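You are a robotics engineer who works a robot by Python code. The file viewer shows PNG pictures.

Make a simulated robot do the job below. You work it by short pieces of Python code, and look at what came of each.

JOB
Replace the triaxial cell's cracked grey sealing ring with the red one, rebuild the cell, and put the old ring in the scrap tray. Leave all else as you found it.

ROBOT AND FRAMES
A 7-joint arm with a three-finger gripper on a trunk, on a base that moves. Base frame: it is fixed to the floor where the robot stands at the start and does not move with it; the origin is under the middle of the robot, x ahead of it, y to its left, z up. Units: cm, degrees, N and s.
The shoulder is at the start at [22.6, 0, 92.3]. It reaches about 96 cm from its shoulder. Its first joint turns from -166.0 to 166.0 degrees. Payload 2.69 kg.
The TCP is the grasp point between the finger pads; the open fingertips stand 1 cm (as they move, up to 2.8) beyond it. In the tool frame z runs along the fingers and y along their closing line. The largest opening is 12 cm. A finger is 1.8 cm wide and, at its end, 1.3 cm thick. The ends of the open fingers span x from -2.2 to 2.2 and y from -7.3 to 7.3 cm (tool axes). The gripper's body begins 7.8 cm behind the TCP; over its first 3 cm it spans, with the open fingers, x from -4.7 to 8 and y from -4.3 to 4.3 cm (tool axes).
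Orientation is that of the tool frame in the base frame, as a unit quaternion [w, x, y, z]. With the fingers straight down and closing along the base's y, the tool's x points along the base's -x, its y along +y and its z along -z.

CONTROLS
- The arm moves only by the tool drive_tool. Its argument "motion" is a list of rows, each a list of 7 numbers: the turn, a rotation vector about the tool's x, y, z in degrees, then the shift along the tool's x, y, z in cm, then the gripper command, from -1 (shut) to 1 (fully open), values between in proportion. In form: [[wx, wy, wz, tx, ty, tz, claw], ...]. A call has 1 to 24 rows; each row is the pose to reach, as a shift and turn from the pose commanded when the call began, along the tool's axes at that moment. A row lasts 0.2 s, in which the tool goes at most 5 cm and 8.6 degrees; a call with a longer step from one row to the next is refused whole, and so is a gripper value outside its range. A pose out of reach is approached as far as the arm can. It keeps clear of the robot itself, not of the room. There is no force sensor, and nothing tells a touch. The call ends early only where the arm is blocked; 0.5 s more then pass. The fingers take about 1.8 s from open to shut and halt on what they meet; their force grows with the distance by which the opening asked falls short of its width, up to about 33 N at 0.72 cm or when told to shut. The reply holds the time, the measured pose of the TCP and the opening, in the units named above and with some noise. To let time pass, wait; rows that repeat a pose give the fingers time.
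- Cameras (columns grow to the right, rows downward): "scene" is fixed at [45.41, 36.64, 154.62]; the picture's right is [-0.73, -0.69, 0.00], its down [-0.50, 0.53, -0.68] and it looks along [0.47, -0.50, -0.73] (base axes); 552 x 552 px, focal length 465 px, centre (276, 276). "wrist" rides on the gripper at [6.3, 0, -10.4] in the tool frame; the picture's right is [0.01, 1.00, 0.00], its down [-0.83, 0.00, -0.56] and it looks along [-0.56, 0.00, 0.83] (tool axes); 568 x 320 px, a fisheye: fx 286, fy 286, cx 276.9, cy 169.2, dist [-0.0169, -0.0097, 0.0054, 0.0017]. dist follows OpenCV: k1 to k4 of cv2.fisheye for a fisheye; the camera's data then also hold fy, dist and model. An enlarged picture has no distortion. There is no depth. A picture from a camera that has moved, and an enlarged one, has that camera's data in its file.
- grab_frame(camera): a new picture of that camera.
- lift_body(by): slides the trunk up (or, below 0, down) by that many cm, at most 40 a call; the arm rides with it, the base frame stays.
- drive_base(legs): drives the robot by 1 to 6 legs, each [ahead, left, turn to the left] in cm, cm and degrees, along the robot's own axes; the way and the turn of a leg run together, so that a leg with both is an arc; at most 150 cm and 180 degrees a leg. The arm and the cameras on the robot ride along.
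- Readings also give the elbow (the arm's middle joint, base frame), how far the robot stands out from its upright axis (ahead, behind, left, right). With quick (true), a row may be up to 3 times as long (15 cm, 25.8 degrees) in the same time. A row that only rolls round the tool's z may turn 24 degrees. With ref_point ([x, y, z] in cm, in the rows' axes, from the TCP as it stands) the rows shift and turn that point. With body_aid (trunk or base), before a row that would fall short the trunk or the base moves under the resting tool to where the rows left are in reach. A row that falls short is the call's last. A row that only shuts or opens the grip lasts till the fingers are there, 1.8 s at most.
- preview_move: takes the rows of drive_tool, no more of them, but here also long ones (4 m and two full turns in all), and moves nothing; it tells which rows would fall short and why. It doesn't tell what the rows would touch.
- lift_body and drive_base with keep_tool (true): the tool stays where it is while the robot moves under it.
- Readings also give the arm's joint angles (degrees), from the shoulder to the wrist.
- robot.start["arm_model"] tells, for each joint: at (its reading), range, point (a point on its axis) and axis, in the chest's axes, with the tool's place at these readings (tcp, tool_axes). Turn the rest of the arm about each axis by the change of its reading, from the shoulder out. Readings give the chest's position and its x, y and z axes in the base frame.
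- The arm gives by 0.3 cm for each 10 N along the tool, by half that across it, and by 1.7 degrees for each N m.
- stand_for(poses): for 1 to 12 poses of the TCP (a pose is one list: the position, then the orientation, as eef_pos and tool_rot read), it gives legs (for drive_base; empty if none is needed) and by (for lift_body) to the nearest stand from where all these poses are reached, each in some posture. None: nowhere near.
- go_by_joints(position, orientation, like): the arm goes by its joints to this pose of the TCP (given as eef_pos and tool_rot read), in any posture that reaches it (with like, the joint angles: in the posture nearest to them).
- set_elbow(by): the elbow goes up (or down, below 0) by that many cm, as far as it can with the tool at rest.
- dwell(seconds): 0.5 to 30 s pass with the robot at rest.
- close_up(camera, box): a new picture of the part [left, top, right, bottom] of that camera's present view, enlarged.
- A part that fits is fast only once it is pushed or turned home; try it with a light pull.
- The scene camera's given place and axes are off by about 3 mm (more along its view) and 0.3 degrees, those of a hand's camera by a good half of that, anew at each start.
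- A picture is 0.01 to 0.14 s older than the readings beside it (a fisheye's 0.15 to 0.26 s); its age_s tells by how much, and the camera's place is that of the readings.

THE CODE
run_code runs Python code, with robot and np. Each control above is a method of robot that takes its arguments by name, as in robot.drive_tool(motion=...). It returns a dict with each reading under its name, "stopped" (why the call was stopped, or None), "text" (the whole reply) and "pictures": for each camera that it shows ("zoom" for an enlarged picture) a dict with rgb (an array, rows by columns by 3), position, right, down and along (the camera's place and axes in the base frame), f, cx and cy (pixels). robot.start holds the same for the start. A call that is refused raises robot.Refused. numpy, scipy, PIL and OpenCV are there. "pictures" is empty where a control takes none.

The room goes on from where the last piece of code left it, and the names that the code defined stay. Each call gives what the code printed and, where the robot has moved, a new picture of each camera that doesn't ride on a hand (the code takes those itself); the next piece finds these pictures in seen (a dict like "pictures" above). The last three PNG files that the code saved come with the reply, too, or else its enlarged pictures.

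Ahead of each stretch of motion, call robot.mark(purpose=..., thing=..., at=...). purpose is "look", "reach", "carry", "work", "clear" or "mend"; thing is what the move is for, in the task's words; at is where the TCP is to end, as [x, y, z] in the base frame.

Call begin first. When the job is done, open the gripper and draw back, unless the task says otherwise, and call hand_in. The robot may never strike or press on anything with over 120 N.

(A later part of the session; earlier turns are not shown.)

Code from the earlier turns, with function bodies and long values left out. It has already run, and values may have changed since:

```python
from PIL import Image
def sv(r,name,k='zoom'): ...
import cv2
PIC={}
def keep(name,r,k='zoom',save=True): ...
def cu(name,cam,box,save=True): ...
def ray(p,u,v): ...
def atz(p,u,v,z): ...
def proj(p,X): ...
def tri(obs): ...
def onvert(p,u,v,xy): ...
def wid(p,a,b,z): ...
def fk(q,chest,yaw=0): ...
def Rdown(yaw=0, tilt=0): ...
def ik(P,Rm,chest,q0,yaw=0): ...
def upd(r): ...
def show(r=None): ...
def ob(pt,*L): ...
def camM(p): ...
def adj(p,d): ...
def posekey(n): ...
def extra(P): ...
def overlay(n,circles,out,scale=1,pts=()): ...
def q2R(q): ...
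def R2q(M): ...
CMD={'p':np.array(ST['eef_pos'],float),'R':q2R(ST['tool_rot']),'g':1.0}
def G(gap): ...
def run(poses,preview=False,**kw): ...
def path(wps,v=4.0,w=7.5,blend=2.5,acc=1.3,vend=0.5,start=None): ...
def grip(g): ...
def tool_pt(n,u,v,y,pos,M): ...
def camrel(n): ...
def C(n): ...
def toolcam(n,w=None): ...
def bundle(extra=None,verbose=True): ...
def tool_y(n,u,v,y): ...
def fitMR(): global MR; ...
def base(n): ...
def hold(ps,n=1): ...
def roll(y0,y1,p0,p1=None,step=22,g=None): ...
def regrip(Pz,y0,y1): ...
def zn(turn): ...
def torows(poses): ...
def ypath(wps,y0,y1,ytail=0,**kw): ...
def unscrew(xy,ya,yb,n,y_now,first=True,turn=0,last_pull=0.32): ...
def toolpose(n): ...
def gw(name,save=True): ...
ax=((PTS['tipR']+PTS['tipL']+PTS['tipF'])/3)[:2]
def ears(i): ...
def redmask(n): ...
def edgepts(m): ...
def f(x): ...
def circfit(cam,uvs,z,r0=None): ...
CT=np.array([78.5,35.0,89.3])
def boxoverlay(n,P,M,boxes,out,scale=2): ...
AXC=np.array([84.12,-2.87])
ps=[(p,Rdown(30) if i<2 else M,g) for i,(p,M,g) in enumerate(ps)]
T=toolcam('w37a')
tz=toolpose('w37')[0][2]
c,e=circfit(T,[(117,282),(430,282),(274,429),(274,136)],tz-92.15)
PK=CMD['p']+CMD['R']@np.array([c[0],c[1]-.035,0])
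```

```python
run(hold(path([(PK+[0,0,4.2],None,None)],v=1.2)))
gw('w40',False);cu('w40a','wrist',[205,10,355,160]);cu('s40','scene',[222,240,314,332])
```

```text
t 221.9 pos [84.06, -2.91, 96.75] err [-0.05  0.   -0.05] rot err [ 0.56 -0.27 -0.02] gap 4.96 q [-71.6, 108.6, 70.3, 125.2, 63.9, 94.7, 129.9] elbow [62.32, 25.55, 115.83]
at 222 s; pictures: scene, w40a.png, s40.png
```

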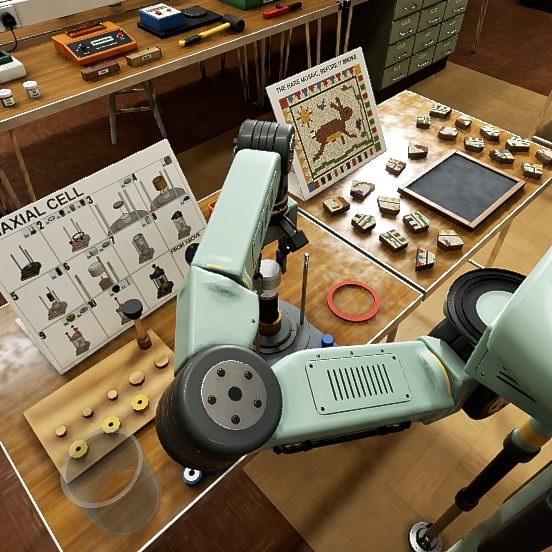

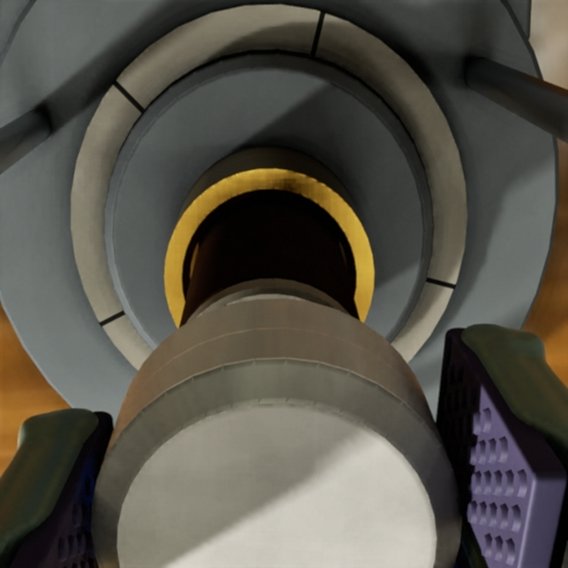

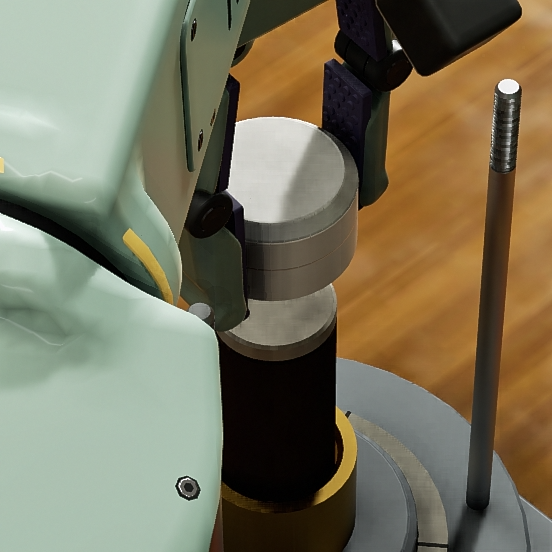

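```python
KT=np.array([89.5,17.3,79.65])
robot.mark(purpose='carry',thing="sample's top cap to the board",at=[89.5,17.3,79.65])
ps=ypath([([PK[0],PK[1],103.5],None),([88.5,13,102.5],None),([89.5,17.3,95],None),(KT+[0,0,2],None),(KT,None,.7)],-8,0,ytail=3,blend=3)
print(len(ps),run(ps,preview=True)['text'])
r=run(hold(ps))
gw('w41');cu('w41a','wrist',[195,60,365,230],False)
cu('s41','scene',[222,255,314,347],False)
overlay('s41',[(*ax,90.9,1.75),(*ax,90.7,1.9,(255,0,0)),(*ax,90.2,1.9,(0,255,255)),(*ax,83.8,2.55),(*ax,83.8,2.05,(255,0,0))],'a.png',2)
```

```text
17 every row is in reach
t 225.6 pos [89.29, 17.43, 79.77] err [-0.21  0.13  0.12] rot err [ 0.   -0.23 -0.11] gap 4.96 q [-84.5, 90.3, 89.7, 110.6, 89.7, 90.0, 153.8] elbow [55.54, 30.26, 103.0]
at 226 s; pictures: scene, w41.png, a.png
```

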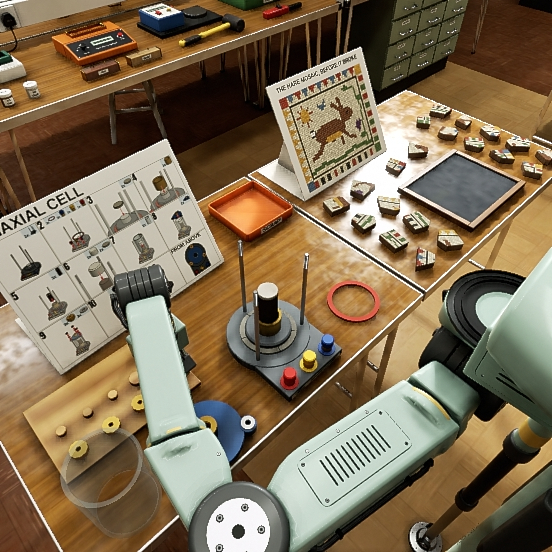

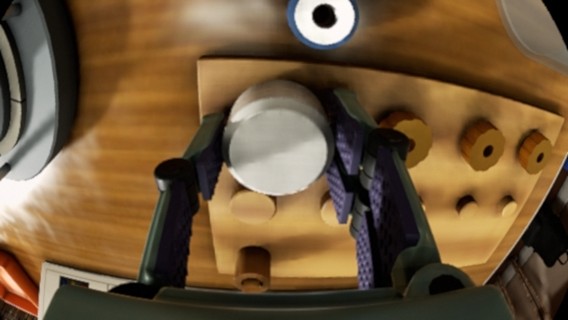

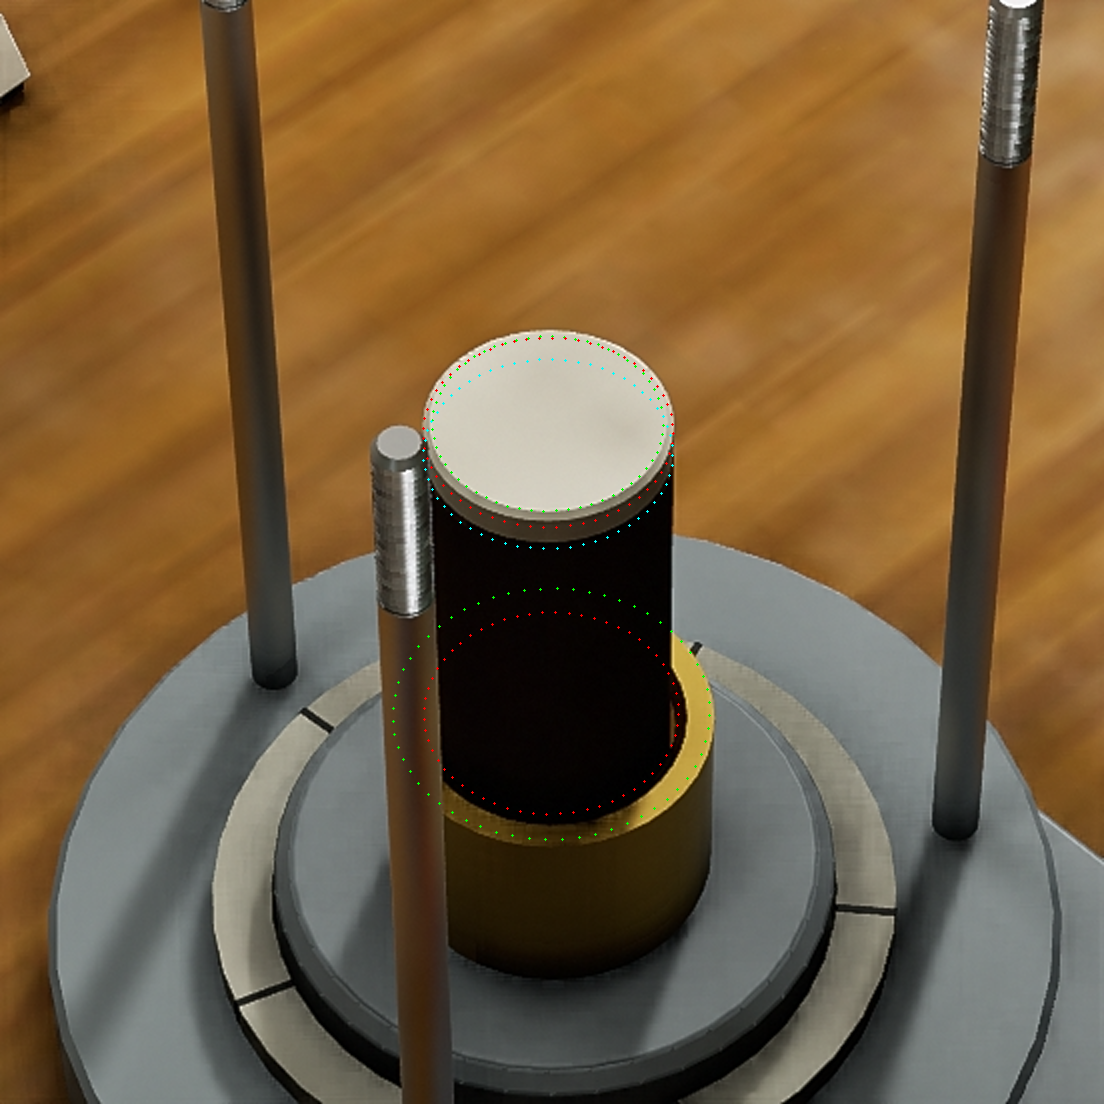

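```python
robot.mark(purpose='clear',thing="sample's top cap",at=[89.5,17.3,85])
KT[2]=79.72
run([(KT,Rdown(0),G(6.1))])
robot.mark(purpose='reach',thing='sample with its porous disc',at=[84.11,-2.9,90.0])
ps=ypath([(KT+[0,0,14],None),([88,11.5,103],G(5.4)),([84.11,-2.9,103.5],G(5.2)),([84.11,-2.9,94.3],None,2.2)],0,-8,ytail=3,blend=3)
print(len(ps),run(ps,preview=True)['text'])
r=run(hold(ps))
gw('w42');cu('w42a','wrist',[215,55,345,185])
```

```text
t 226.4 pos [89.29, 17.41, 79.74] err [-0.21  0.11  0.02] rot err [ 0.   -0.23 -0.11] gap 6.06 q [-84.5, 90.3, 89.7, 110.6, 89.7, 90.0, 153.8] elbow [55.54, 30.26, 103.0]
17 every row is in reach
t 230.2 pos [83.95, -2.83, 94.28] err [-0.16  0.07 -0.02] rot err [ 0.21 -0.24  0.09] gap 5.15 q [-71.7, 106.8, 73.1, 127.1, 66.7, 92.7, 129.2] elbow [62.46, 26.01, 114.86]
at 230 s; pictures: scene, w42.png, w42a.png
```

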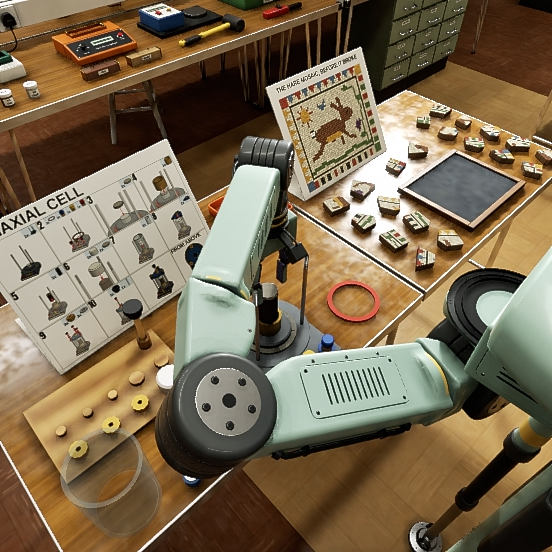

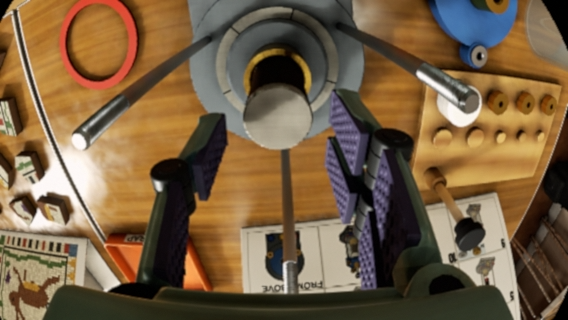

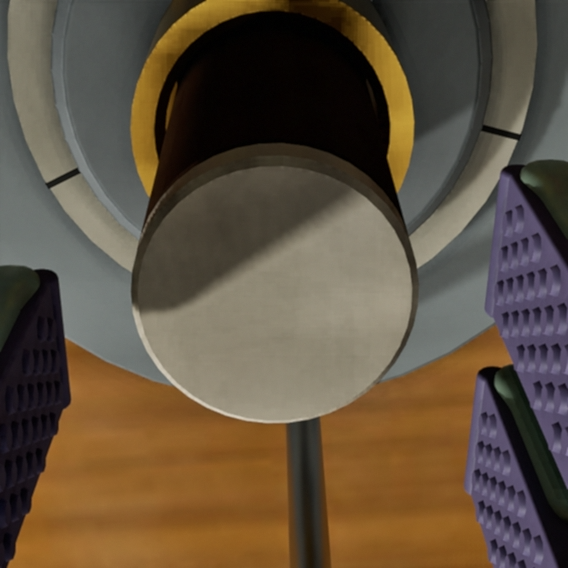

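```python
T=toolcam('w42a');tz=toolpose('w42')[0][2]
c,e=circfit(T,[(132,291),(418,291),(276,423),(276,155)],tz-90.82);print(c,e)
PS=CMD['p']+CMD['R']@np.array([c[0],c[1]-.04,0]);PS[2]=90.0;print(PS)
run(path([(PS,None,G(4.7))],v=1.6)+[(PS,CMD['R'],G(4.1)),(PS,CMD['R'],G(3.5))])
gw('w43',False);cu('w43a','wrist',[195,70,365,240],False)
robot.mark(purpose='work',thing='sample: lift out of the sleeve',at=[float(PS[0]),float(PS[1]),94])
run(hold(path([(PS+[0,0,0.7],None,None)],v=.4)))
gw('w44',False);cu('w44a','wrist',[195,70,365,240],False);cu('s44','scene',[222,255,314,347])
Image.fromarray(np.hstack([PIC['w43a']['rgb'],PIC['w44a']['rgb']])).save('cmp.png')
```

```text
[0.1  0.03 1.85] 0.007050020289895542
[84.01 -2.9  90.  ]
t 232.3 pos [83.84, -2.73, 89.89] err [-0.17  0.17 -0.11] rot err [ 0.21 -0.24  0.09] gap 3.74 q [-71.5, 104.1, 78.6, 129.8, 72.3, 89.5, 128.0] elbow [62.64, 26.63, 112.73]
t 233.2 pos [84.03, -2.87, 90.68] err [ 0.02  0.03 -0.02] rot err [ 0.21 -0.24  0.09] gap 3.74 q [-71.5, 104.5, 77.6, 129.4, 71.3, 90.1, 128.2] elbow [62.9, 26.76, 113.25]
at 233 s; pictures: scene, s44.png, cmp.png
```

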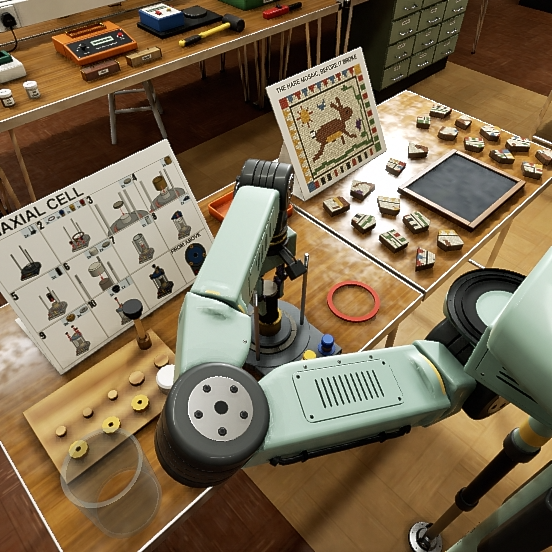

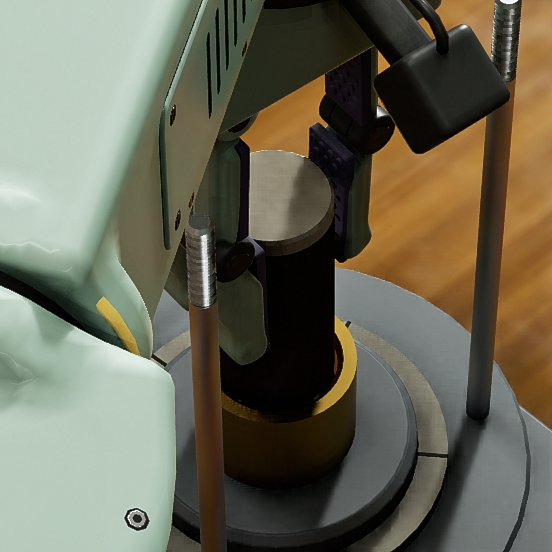

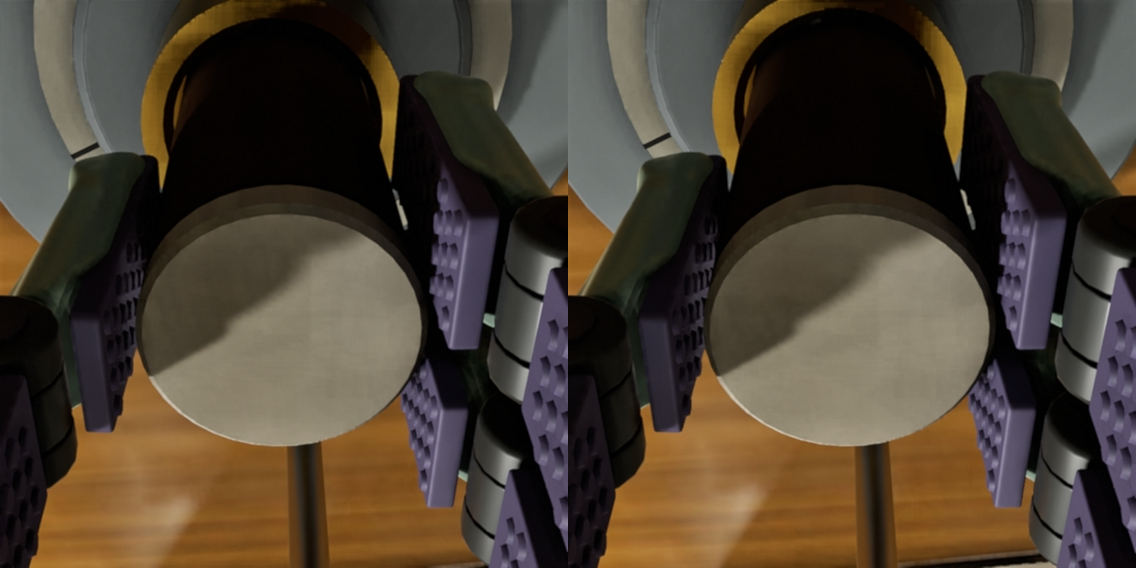

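```python
run(hold(path([(PS+[0,0,5.0],None,None)],v=1.4)))
gw('w45',False);cu('w45a','wrist',[215,20,345,150],False);cu('s45','scene',[222,255,314,347],False)
im=PIC['w45a']['rgb'];Image.fromarray((255*(im/255.)**.55).astype(np.uint8)).save('b.png')
overlay('s45',[(*ax,95.35,1.9,(0,255,255)),(*ax,87.75,1.9,(255,0,0))],'a.png',2)
```

```text
t 234.4 pos [83.87, -2.94, 94.94] err [-0.14 -0.04 -0.06] rot err [ 0.2  -0.36  0.09] gap 3.74 q [-71.7, 107.4, 72.2, 126.7, 65.8, 93.2, 129.4] elbow [62.49, 26.27, 115.17]
at 234 s; pictures: scene, b.png, a.png
```

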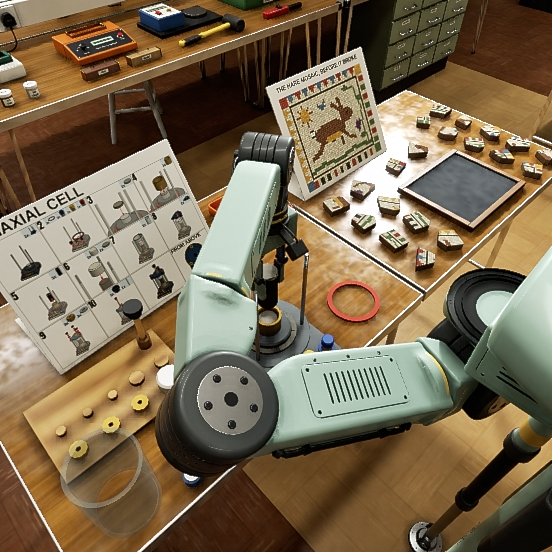

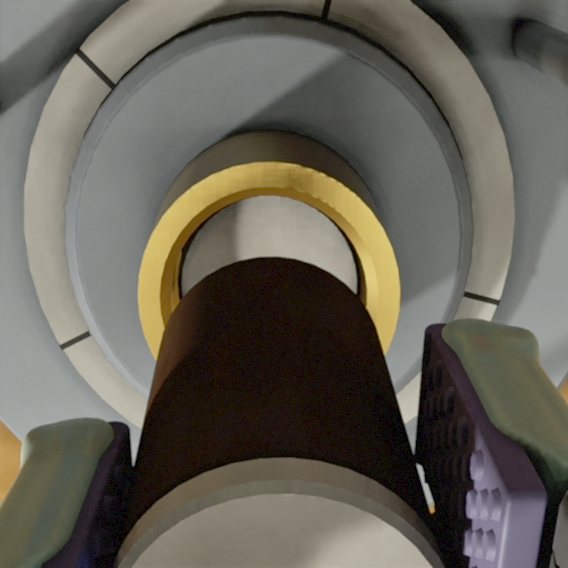

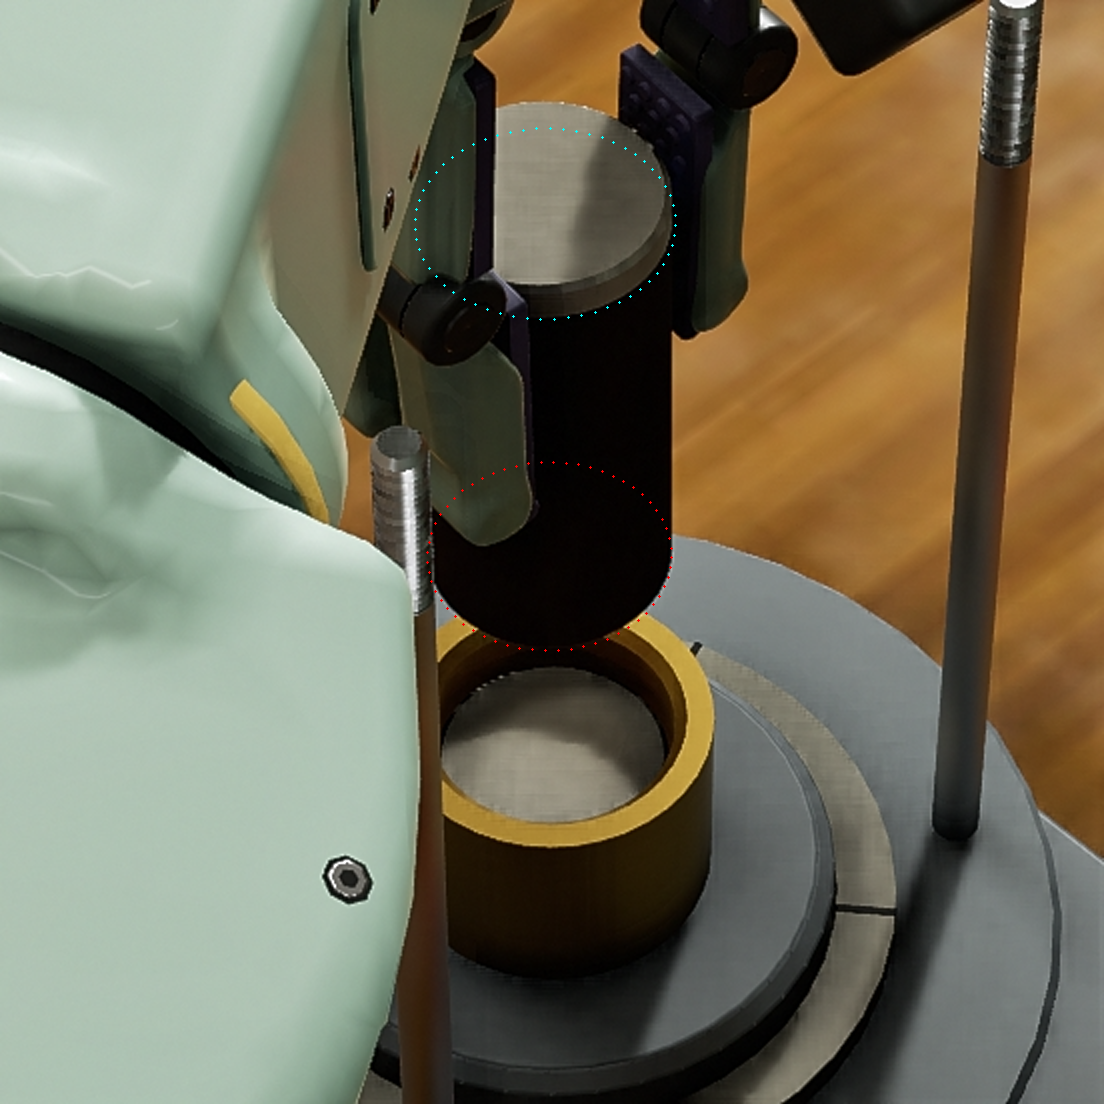

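```python
SMP=np.array([99.7,24.8,84.05])
robot.mark(purpose='carry',thing='sample to the board',at=[99.7,24.8,84.05])
ps=ypath([([PS[0],PS[1],103.5],None),([92,10.5,103],None),([99.7,24.8,98],None),(SMP+[0,0,2],None),(SMP,None,.6)],-8,12,ytail=3,blend=3,v=3.5,acc=1.0)
print(len(ps),run(ps,preview=True)['text'])
r=run(hold(ps))
gw('w46');cu('w46a','wrist',[195,70,365,240])
cu('s46','scene',[222,285,314,377],False)
```

```text
21 every row is in reach
t 238.9 pos [99.52, 24.94, 84.3] err [-0.18  0.14  0.25] rot err [ 0.24 -0.09 -0.07] gap 3.74 q [-71.0, 94.1, 87.9, 80.5, 86.5, 92.8, 158.2] elbow [63.73, 27.63, 105.78]
at 239 s; pictures: scene, w46.png, w46a.png
```

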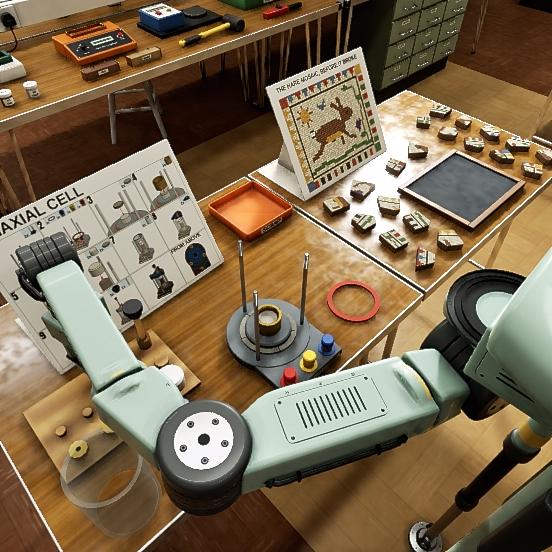

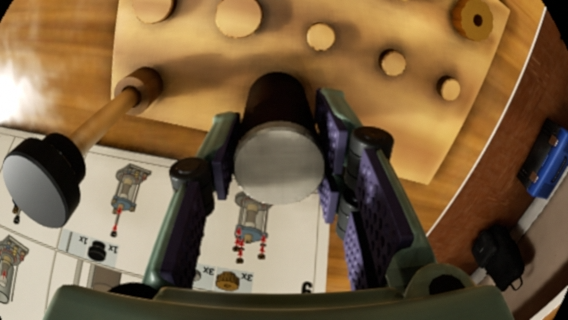

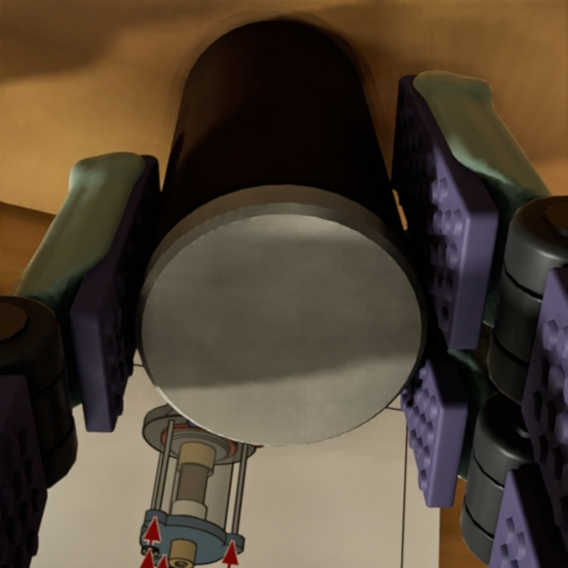

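```python
robot.mark(purpose='clear',thing='sample',at=[99.7,24.8,91])
SMP[2]=84.15
run([(SMP,Rdown(12),G(4.2)),(SMP,Rdown(12),G(5.2))])
robot.mark(purpose='reach',thing='cracked grey ring',at=[84.08,-2.88,79.75])
ps=ypath([(SMP+[0,0,10],G(5.2)),([91,9.5,103],G(9.5)),([84.08,-2.88,103],1.0),([84.08,-2.88,88],None,2.8)],12,-8,ytail=7,blend=3)
print(len(ps),run(ps,preview=True)['text']);print(np.array([[*p,g] for p,_,g in ps]))
r=run(hold(ps))
gw('w47');cu('w47a','wrist',[180,0,380,200]);cu('s47','scene',[90,280,200,390])
```

```text
t 239.9 pos [99.48, 24.9, 84.04] err [-0.22  0.1  -0.11] rot err [ 0.23  0.02 -0.07] gap 5.19 q [-70.9, 94.0, 88.0, 80.3, 86.6, 92.7, 158.3] elbow [63.53, 27.75, 105.79]
19 every row is in reach
[[ 99.7   24.8   85.24  -0.13]
 [ 99.7   24.8   87.55  -0.13]
 [ 99.7   24.8   91.04  -0.13]
 [ 99.18  23.89  94.26  -0.11]
 [ 97.66  21.21  96.23   0.03]
 [ 95.95  18.21  97.96   0.18]
 [ 94.25  15.21  99.7    0.32]
 [ 92.54  12.2  101.44   0.46]
 [ 90.79   9.11 102.74   0.59]
 [ 88.93   5.79 103.     0.71]
 [ 87.04   2.41 103.     0.82]
 [ 85.19  -0.89 102.95   0.93]
 [ 84.28  -2.53 101.8    1.  ]
 [ 84.08  -2.88  99.5    1.  ]
 [ 84.08  -2.88  96.79   1.  ]
 [ 84.08  -2.88  94.08   1.  ]
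 [ 84.08  -2.88  91.38   1.  ]
 [ 84.08  -2.88  89.09   1.  ]
 [ 84.08  -2.88  88.     1.  ]]
t 244.0 pos [84.03, -2.83, 88.08] err [-0.05  0.05  0.08] rot err [0.13 0.22 0.32] gap 12.0 q [-71.0, 103.9, 81.5, 130.2, 73.9, 87.6, 127.7] elbow [63.1, 26.39, 112.27]
at 244 s; pictures: scene, w47.png, w47a.png, s47.png
```

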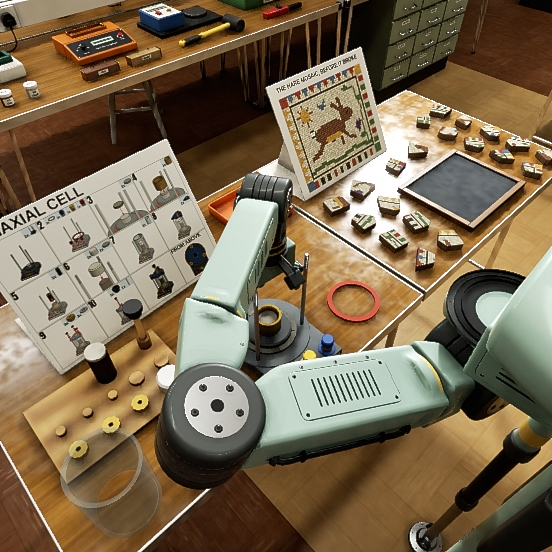

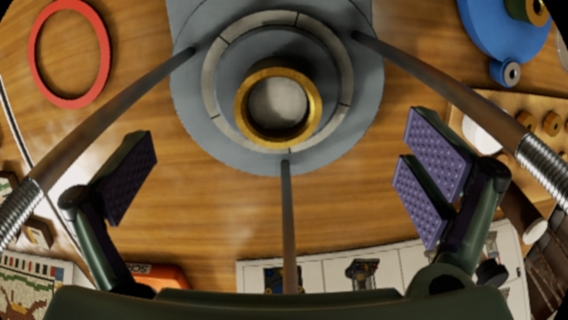

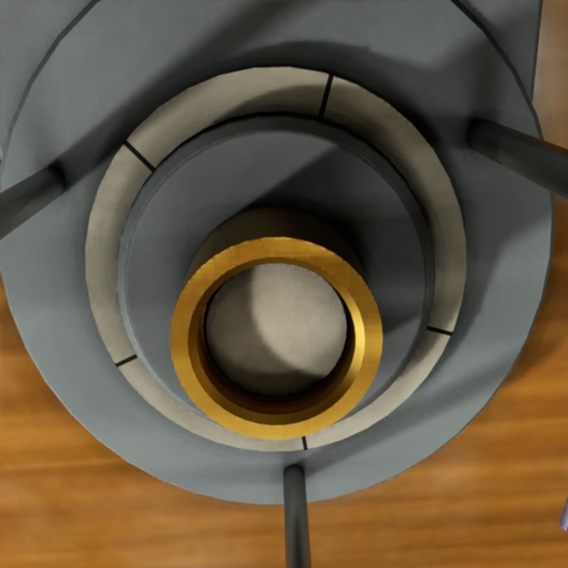

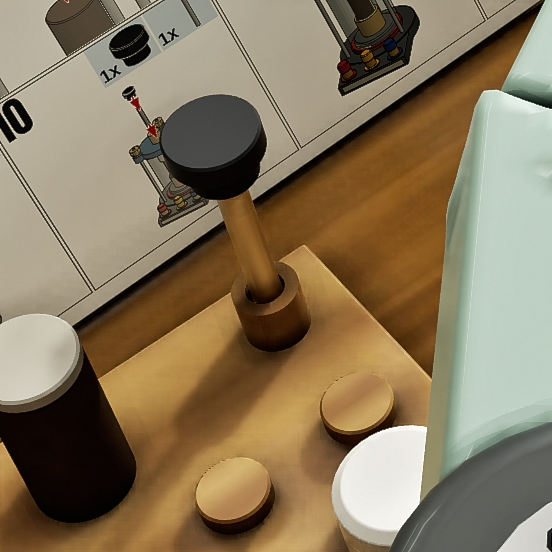

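```python
T=toolcam('w47a');tz=toolpose('w47')[0][2]
c,e=circfit(T,[(85,262),(467,258),(278,66),(278,451),(126,142),(448,334),(116,366),(332,74)],tz-79.05);print(c,e)
print(circfit(C('w47a'),[(85,262),(467,258),(278,66),(278,451),(126,142),(448,334),(116,366),(332,74)],79.05),toolpose('w47')[0])
PR=np.array([84.08,-2.87,81.4])
run(hold(path([(PR,None,None)],v=2.0)))
gw('w48');cu('w48a','wrist',[115,0,445,320]);cu('s48','scene',[190,220,340,370])
```

```text
[ 0.16 -0.02  5.48] 0.06660748553497964
(array([83.8 , -2.83,  5.47]), np.float64(0.06430569581393897)) [83.98 -2.85 88.03]
t 245.5 pos [83.99, -2.8, 81.36] err [-0.09  0.07 -0.04] rot err [0.12 0.11 0.2 ] gap 12.0 q [-70.1, 99.7, 91.2, 131.9, 83.5, 82.8, 126.3] elbow [63.92, 26.93, 108.93]
at 246 s; pictures: scene, w48.png, w48a.png, s48.png
```

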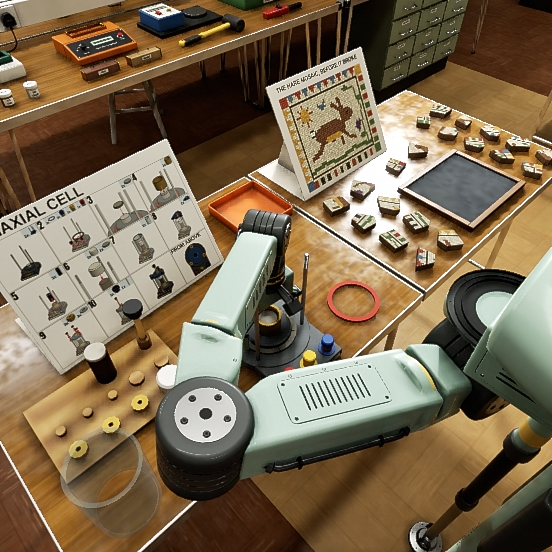

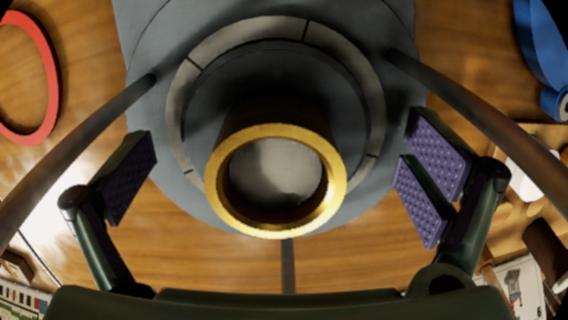

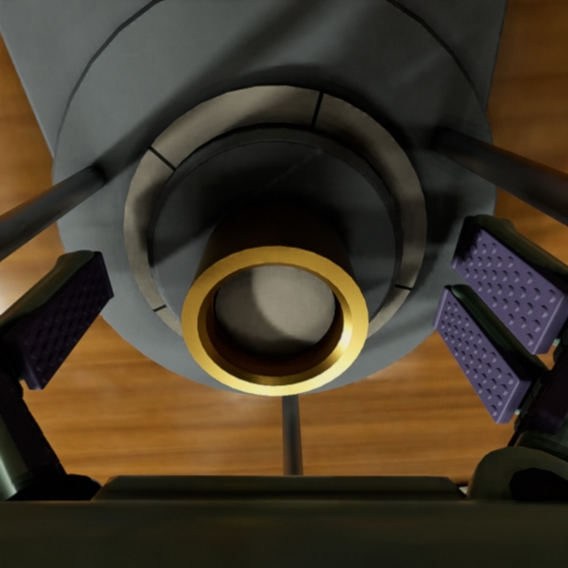

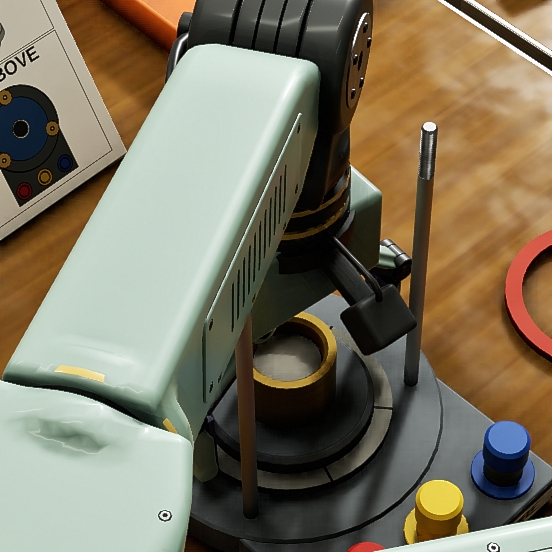

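```python
circ=[(*ax,79.05,5.7),(*ax,79.05,4.7,(255,0,0)),(*ax,83.7,2.6,(0,255,255)),(*ax,78.4,8.35,(255,255,0))]
overlay('w47a',circ,'a.png',2);overlay('w48a',circ,'b.png',2)
for n,a,b,c in [('crackA',(332,74),(322,93),(346,394)),('crackB',(126,142),(151,148),(447,276)),('crackC',(448,334),(412,289),(119,323)),('crackD',(116,366),(154,311),(348,141))]:
    print(n,tri([(C('w47a'),*a),(C('w48a'),*b)]),tri([(C('w47a'),*a),(C('s36b'),*c)]),tri([(C('w48a'),*b),(C('s36b'),*c)]))
```

```text
crackA (array([78.69, -0.83, 79.93]), [0.0328997574866035, 0.032899757486620426]) (array([78.74, -0.72, 79.1 ]), [0.04386588648364041, 0.04386588648363759]) (array([78.8 , -0.75, 79.01]), [0.018714799125724876, 0.018714799125742244])
crackB (array([79.36, -5.81, 80.77]), [0.0023172612592864284, 0.002317261259301684]) (array([79.41, -6.15, 79.46]), [0.09070389784007087, 0.09070389784010857]) (array([79.59, -6.45, 78.98]), [0.04023563482259317, 0.04023563482261421])
crackC (array([85.18,  1.86, 80.63]), [0.029655011824160075, 0.029655011824160533]) (array([86.1 ,  2.27, 78.77]), [0.12584051565675805, 0.1258405156567584]) (array([86.1 ,  2.41, 79.12]), [0.049529551125402416, 0.04952955112536858])
crackD (array([84.96, -7.61, 80.5 ]), [0.018478807146125528, 0.01847880714609836]) (array([85.09, -7.62, 80.35]), [0.060718045431959244, 0.06071804543194858]) (array([85.7 , -8.21, 79.31]), [0.003401384837096258, 0.0034013848371183546])
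at 246 s; pictures: a.png, b.png
```

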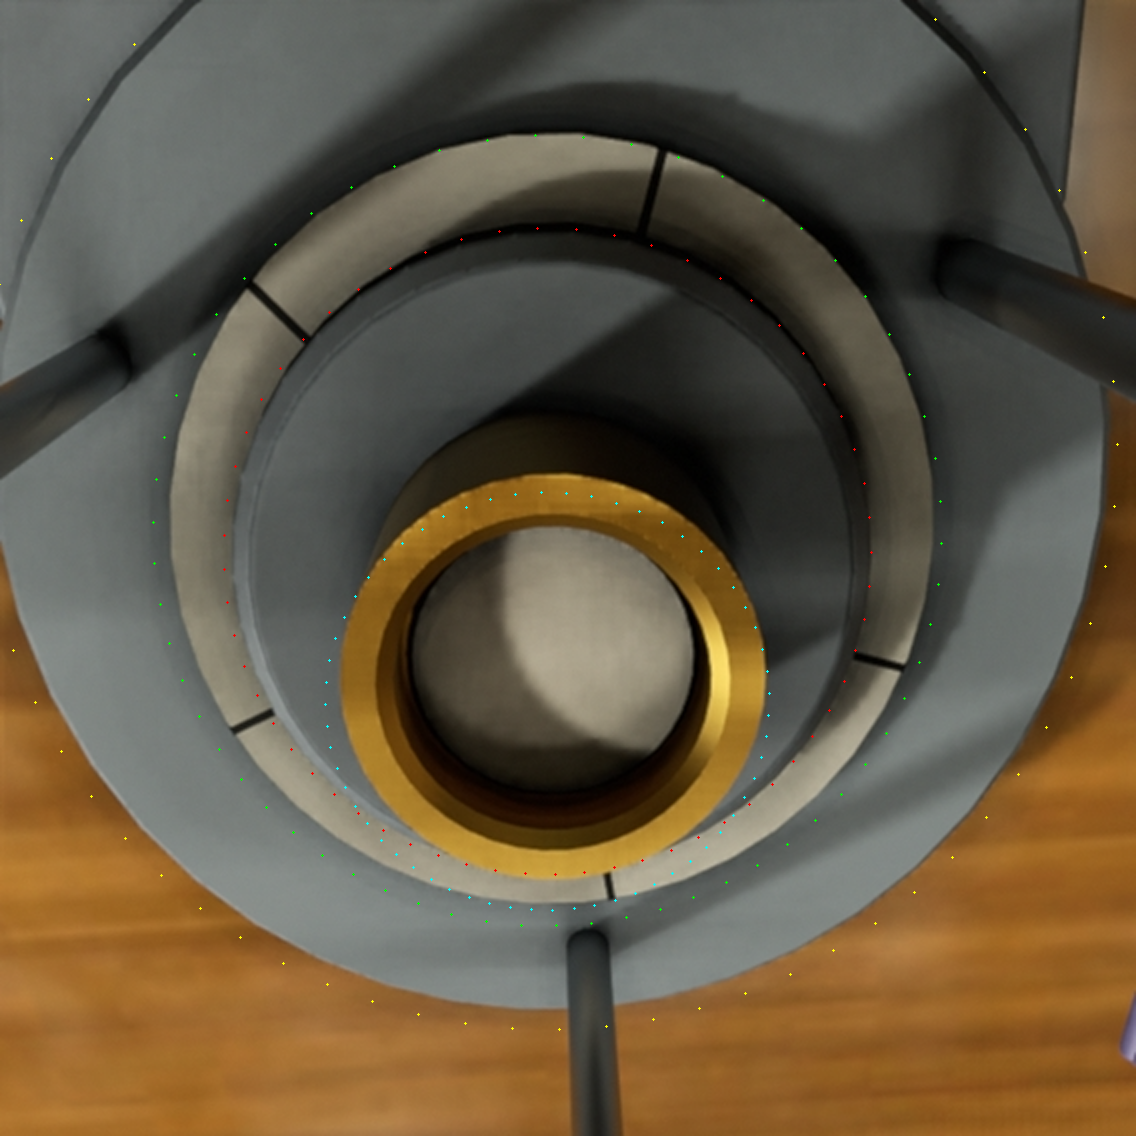

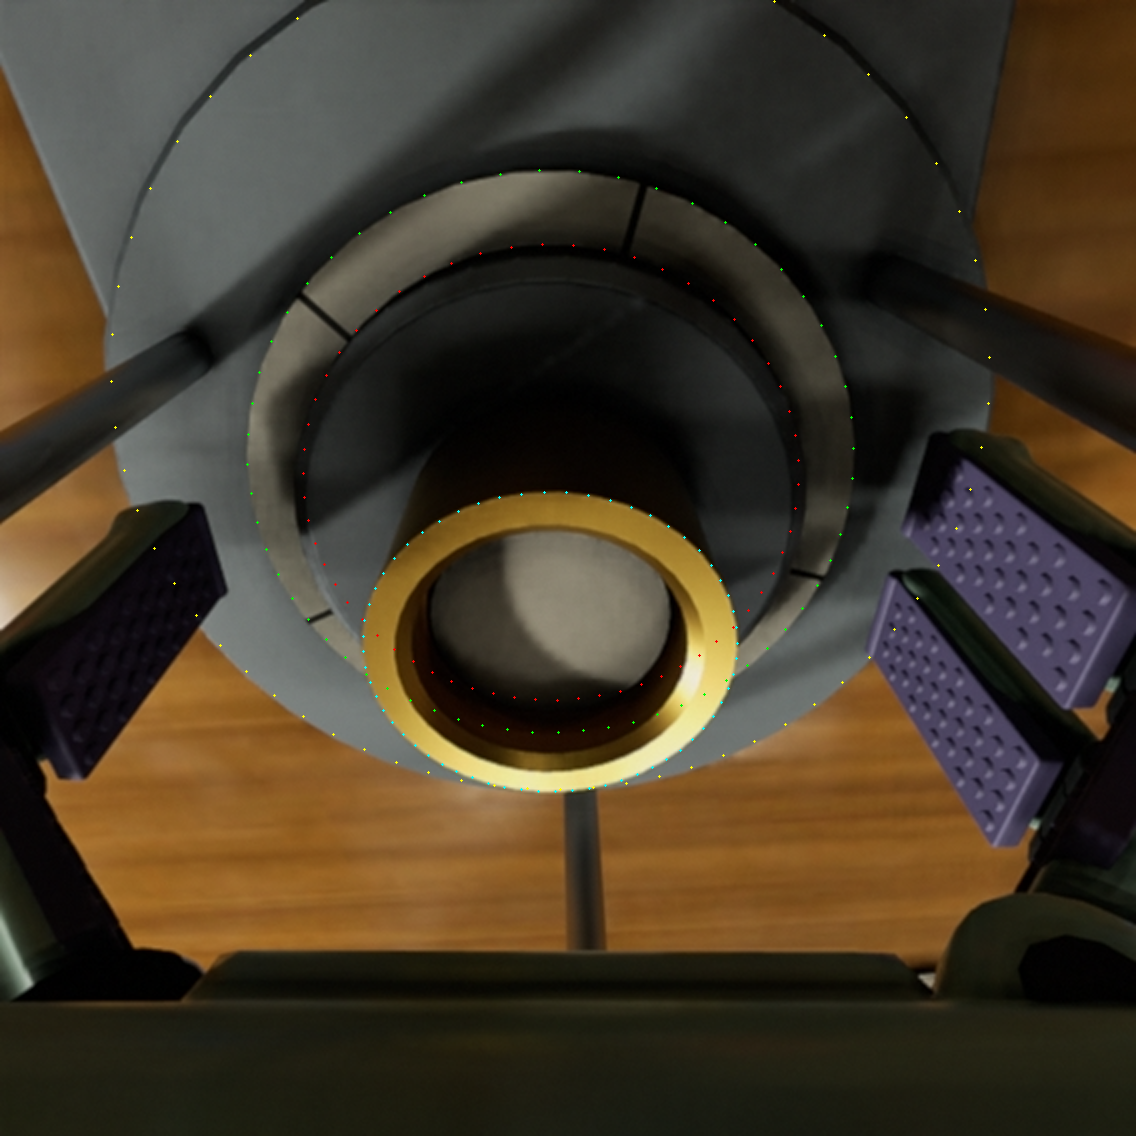

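```python
T=toolcam('w48a');tz=toolpose('w48')[0][2]
c,e=circfit(T,[(124,228),(427,228),(275,85),(151,148),(412,289),(154,311),(322,93)],tz-79.05);print(c,e,tz)
PR=CMD['p']+CMD['R']@np.array([c[0],c[1],0]);PR[2]=79.75;print(PR)
run(hold(path([(PR,None,None)],v=.7)))
gw('w49',False);cu('w49a','wrist',[115,0,445,320],False)
run([(PR,CMD['R'],G(10.9))])
gw('w50',False);cu('w50L','wrist',[365,95,455,185],False);cu('w50R','wrist',[110,105,200,195],False)
robot.mark(purpose='work',thing='cracked grey ring: lift off its seat',at=[float(PR[0]),float(PR[1]),86])
run(hold(path([(PR+[0,0,0.7],None,None)],v=.35)))
gw('w51');cu('w51L','wrist',[365,95,455,185],False);cu('w51R','wrist',[110,105,200,195],False)
Image.fromarray(np.vstack([np.hstack([PIC[f'w{i}{s}']['rgb'] for s in 'RL']) for i in (50,51)])).save('cmp.png')
cu('s51','scene',[222,285,314,377])
```

```text
[-0.15 -0.08  5.73] 0.03301522222865483 81.36563301321902
[84.22 -2.97 79.75]
t 246.5 pos [84.13, -2.86, 79.73] err [-0.09  0.11 -0.02] rot err [0.12 0.11 0.32] gap 12.0 q [-69.5, 98.6, 93.8, 131.7, 86.0, 81.7, 125.8] elbow [64.38, 26.92, 108.42]
t 247.6 pos [84.02, -2.92, 79.79] err [-0.2   0.05  0.04] rot err [0.   0.   0.09] gap 11.32 q [-69.6, 98.7, 93.5, 131.8, 85.8, 81.7, 125.9] elbow [64.27, 26.81, 108.65]
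t 248.5 pos [84.16, -2.83, 80.42] err [-0.06  0.14 -0.03] rot err [0.   0.   0.09] gap 11.32 q [-69.7, 99.1, 92.6, 131.8, 84.9, 82.0, 126.0] elbow [63.86, 27.0, 108.42]
at 249 s; pictures: scene, w51.png, cmp.png, s51.png
```

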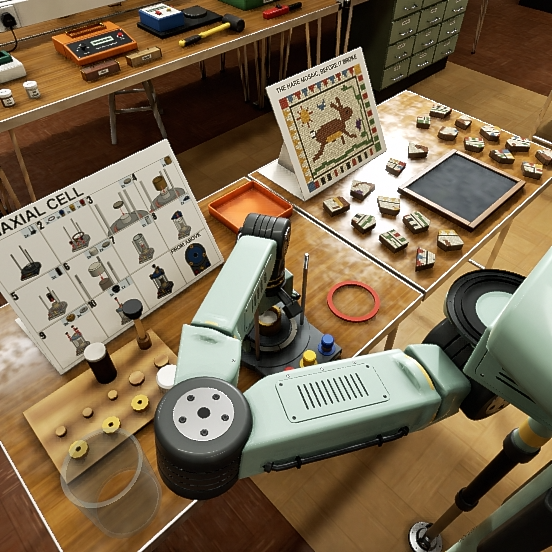

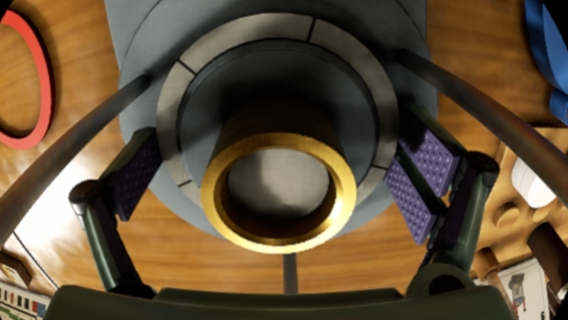

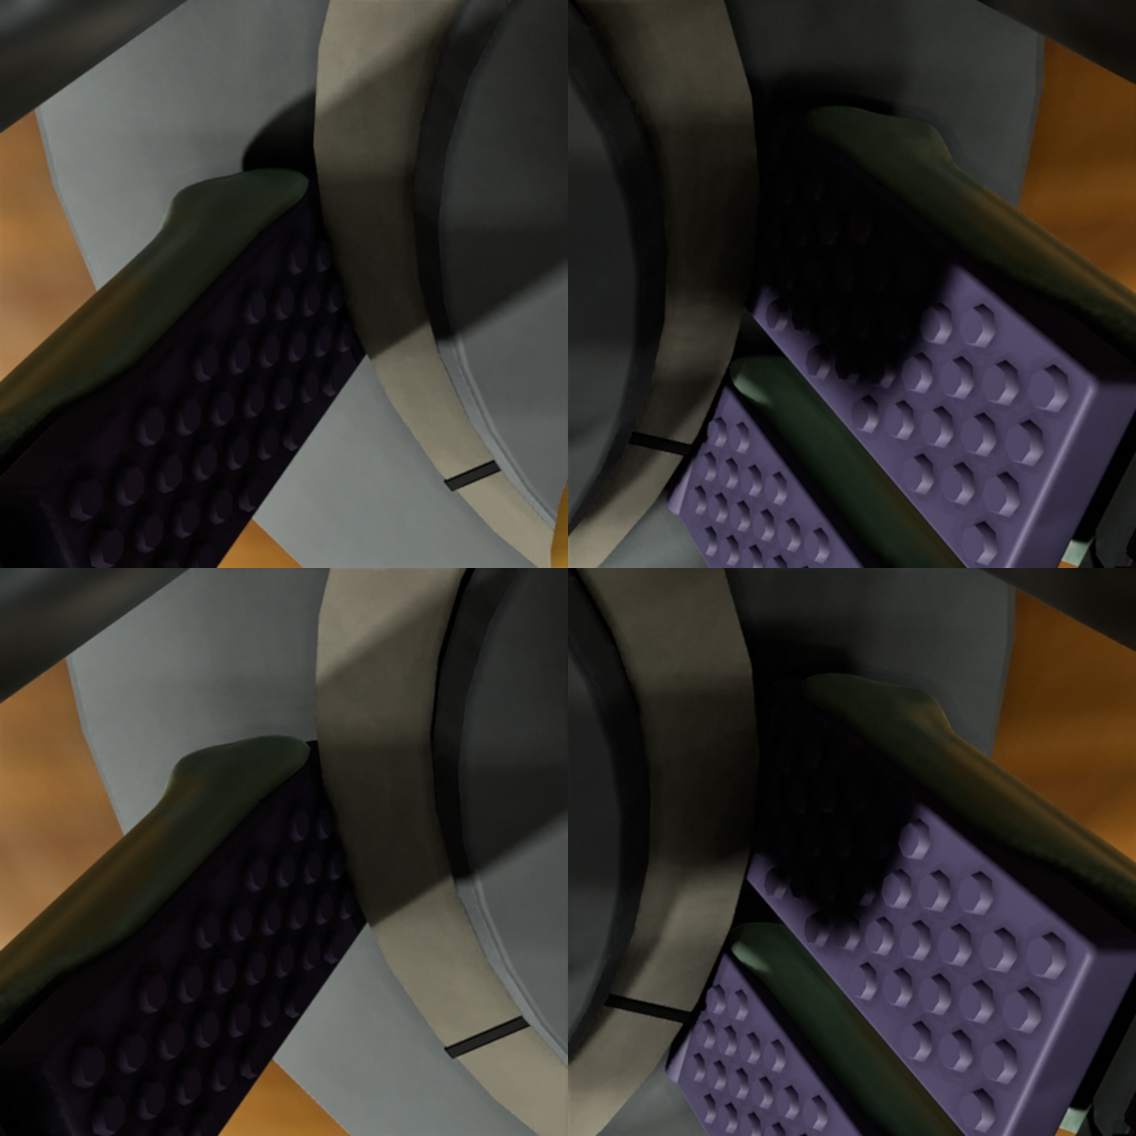

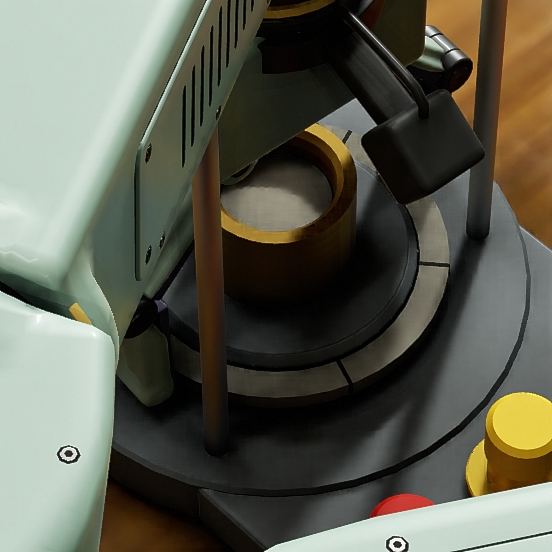

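```python
OT=np.array([98.8,3.3,77.22])
robot.mark(purpose='carry',thing='cracked grey ring out of the cell',at=[98.8,3.3,77.22])
ps=path([(PR+[0,0,2.2],None,None,1.0),([PR[0],PR[1],102.0],None,None)],v=3.2,acc=1.0)
r=run(ps);assert not r.get('bad')
gw('w52')
ps=ypath([([98.8,3.3,102],None),(OT+[0,0,9],None)],-8,0,ytail=3,blend=3,v=3.5,acc=1.0)
print(len(ps),run(ps,preview=True)['text'])
r=run(ps)
gw('w53');cu('s53','scene',[170,200,330,360])
```

```text
t 251.0 pos [84.3, -2.97, 101.9] err [ 0.08 -0.   -0.1 ] rot err [0.01 0.11 0.09] gap 11.32 q [-71.0, 112.1, 64.9, 119.7, 58.1, 98.9, 131.4] elbow [62.27, 24.82, 118.15]
12 every row is in reach
t 253.7 pos [98.81, 3.48, 86.24] err [0.01 0.18 0.02] rot err [0.23 0.   0.  ] gap 11.32 q [-60.7, 100.5, 89.0, 100.5, 79.7, 89.1, 140.0] elbow [68.79, 24.02, 109.7]
at 254 s; pictures: scene, w52.png, w53.png, s53.png
```

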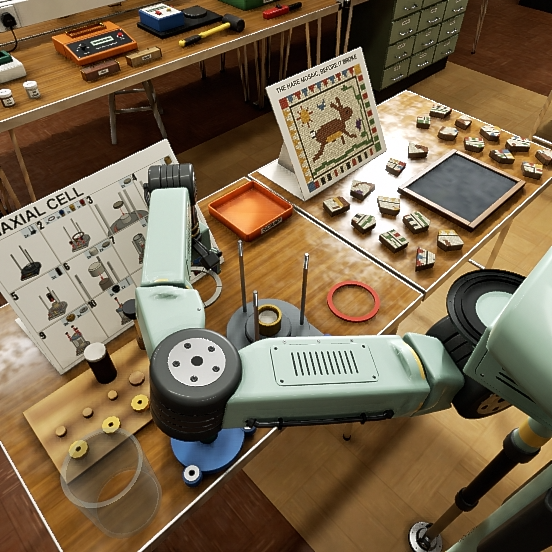

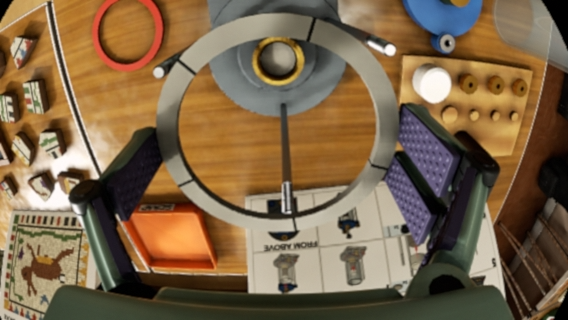

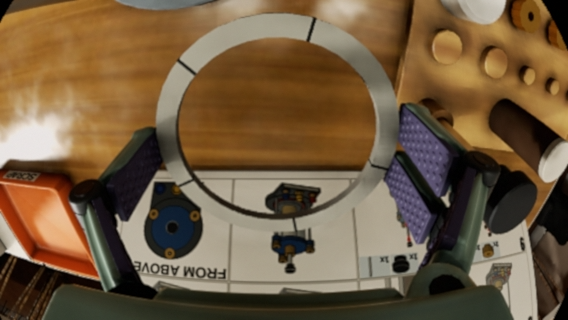

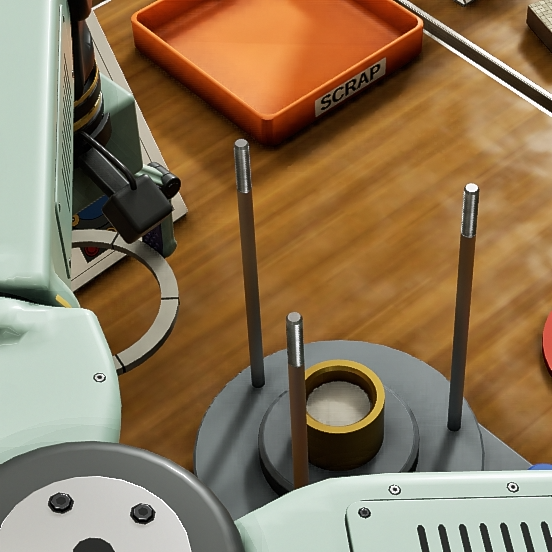

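```python
print('card foot',atz(C('w53'),280,171,76.0),atz(C('w53'),200,171,76.0),'board edge',atz(C('w53'),400,80,76.8))
r=run(hold(path([(OT+[0,0,1.5],None,None),(OT,None,None,.6)],v=2.6)))
gw('w54')
```

```text
card foot [106.56   3.72  76.  ] [106.57  -3.45  76.  ] board edge [97.68 12.72 76.8 ]
t 255.4 pos [98.72, 3.26, 77.36] err [-0.08 -0.04  0.14] rot err [-0.11 -0.11 -0.11] gap 11.32 q [-59.9, 94.2, 96.8, 101.1, 87.2, 82.6, 139.1] elbow [69.59, 24.29, 105.77]
at 255 s; pictures: scene, w54.png
```

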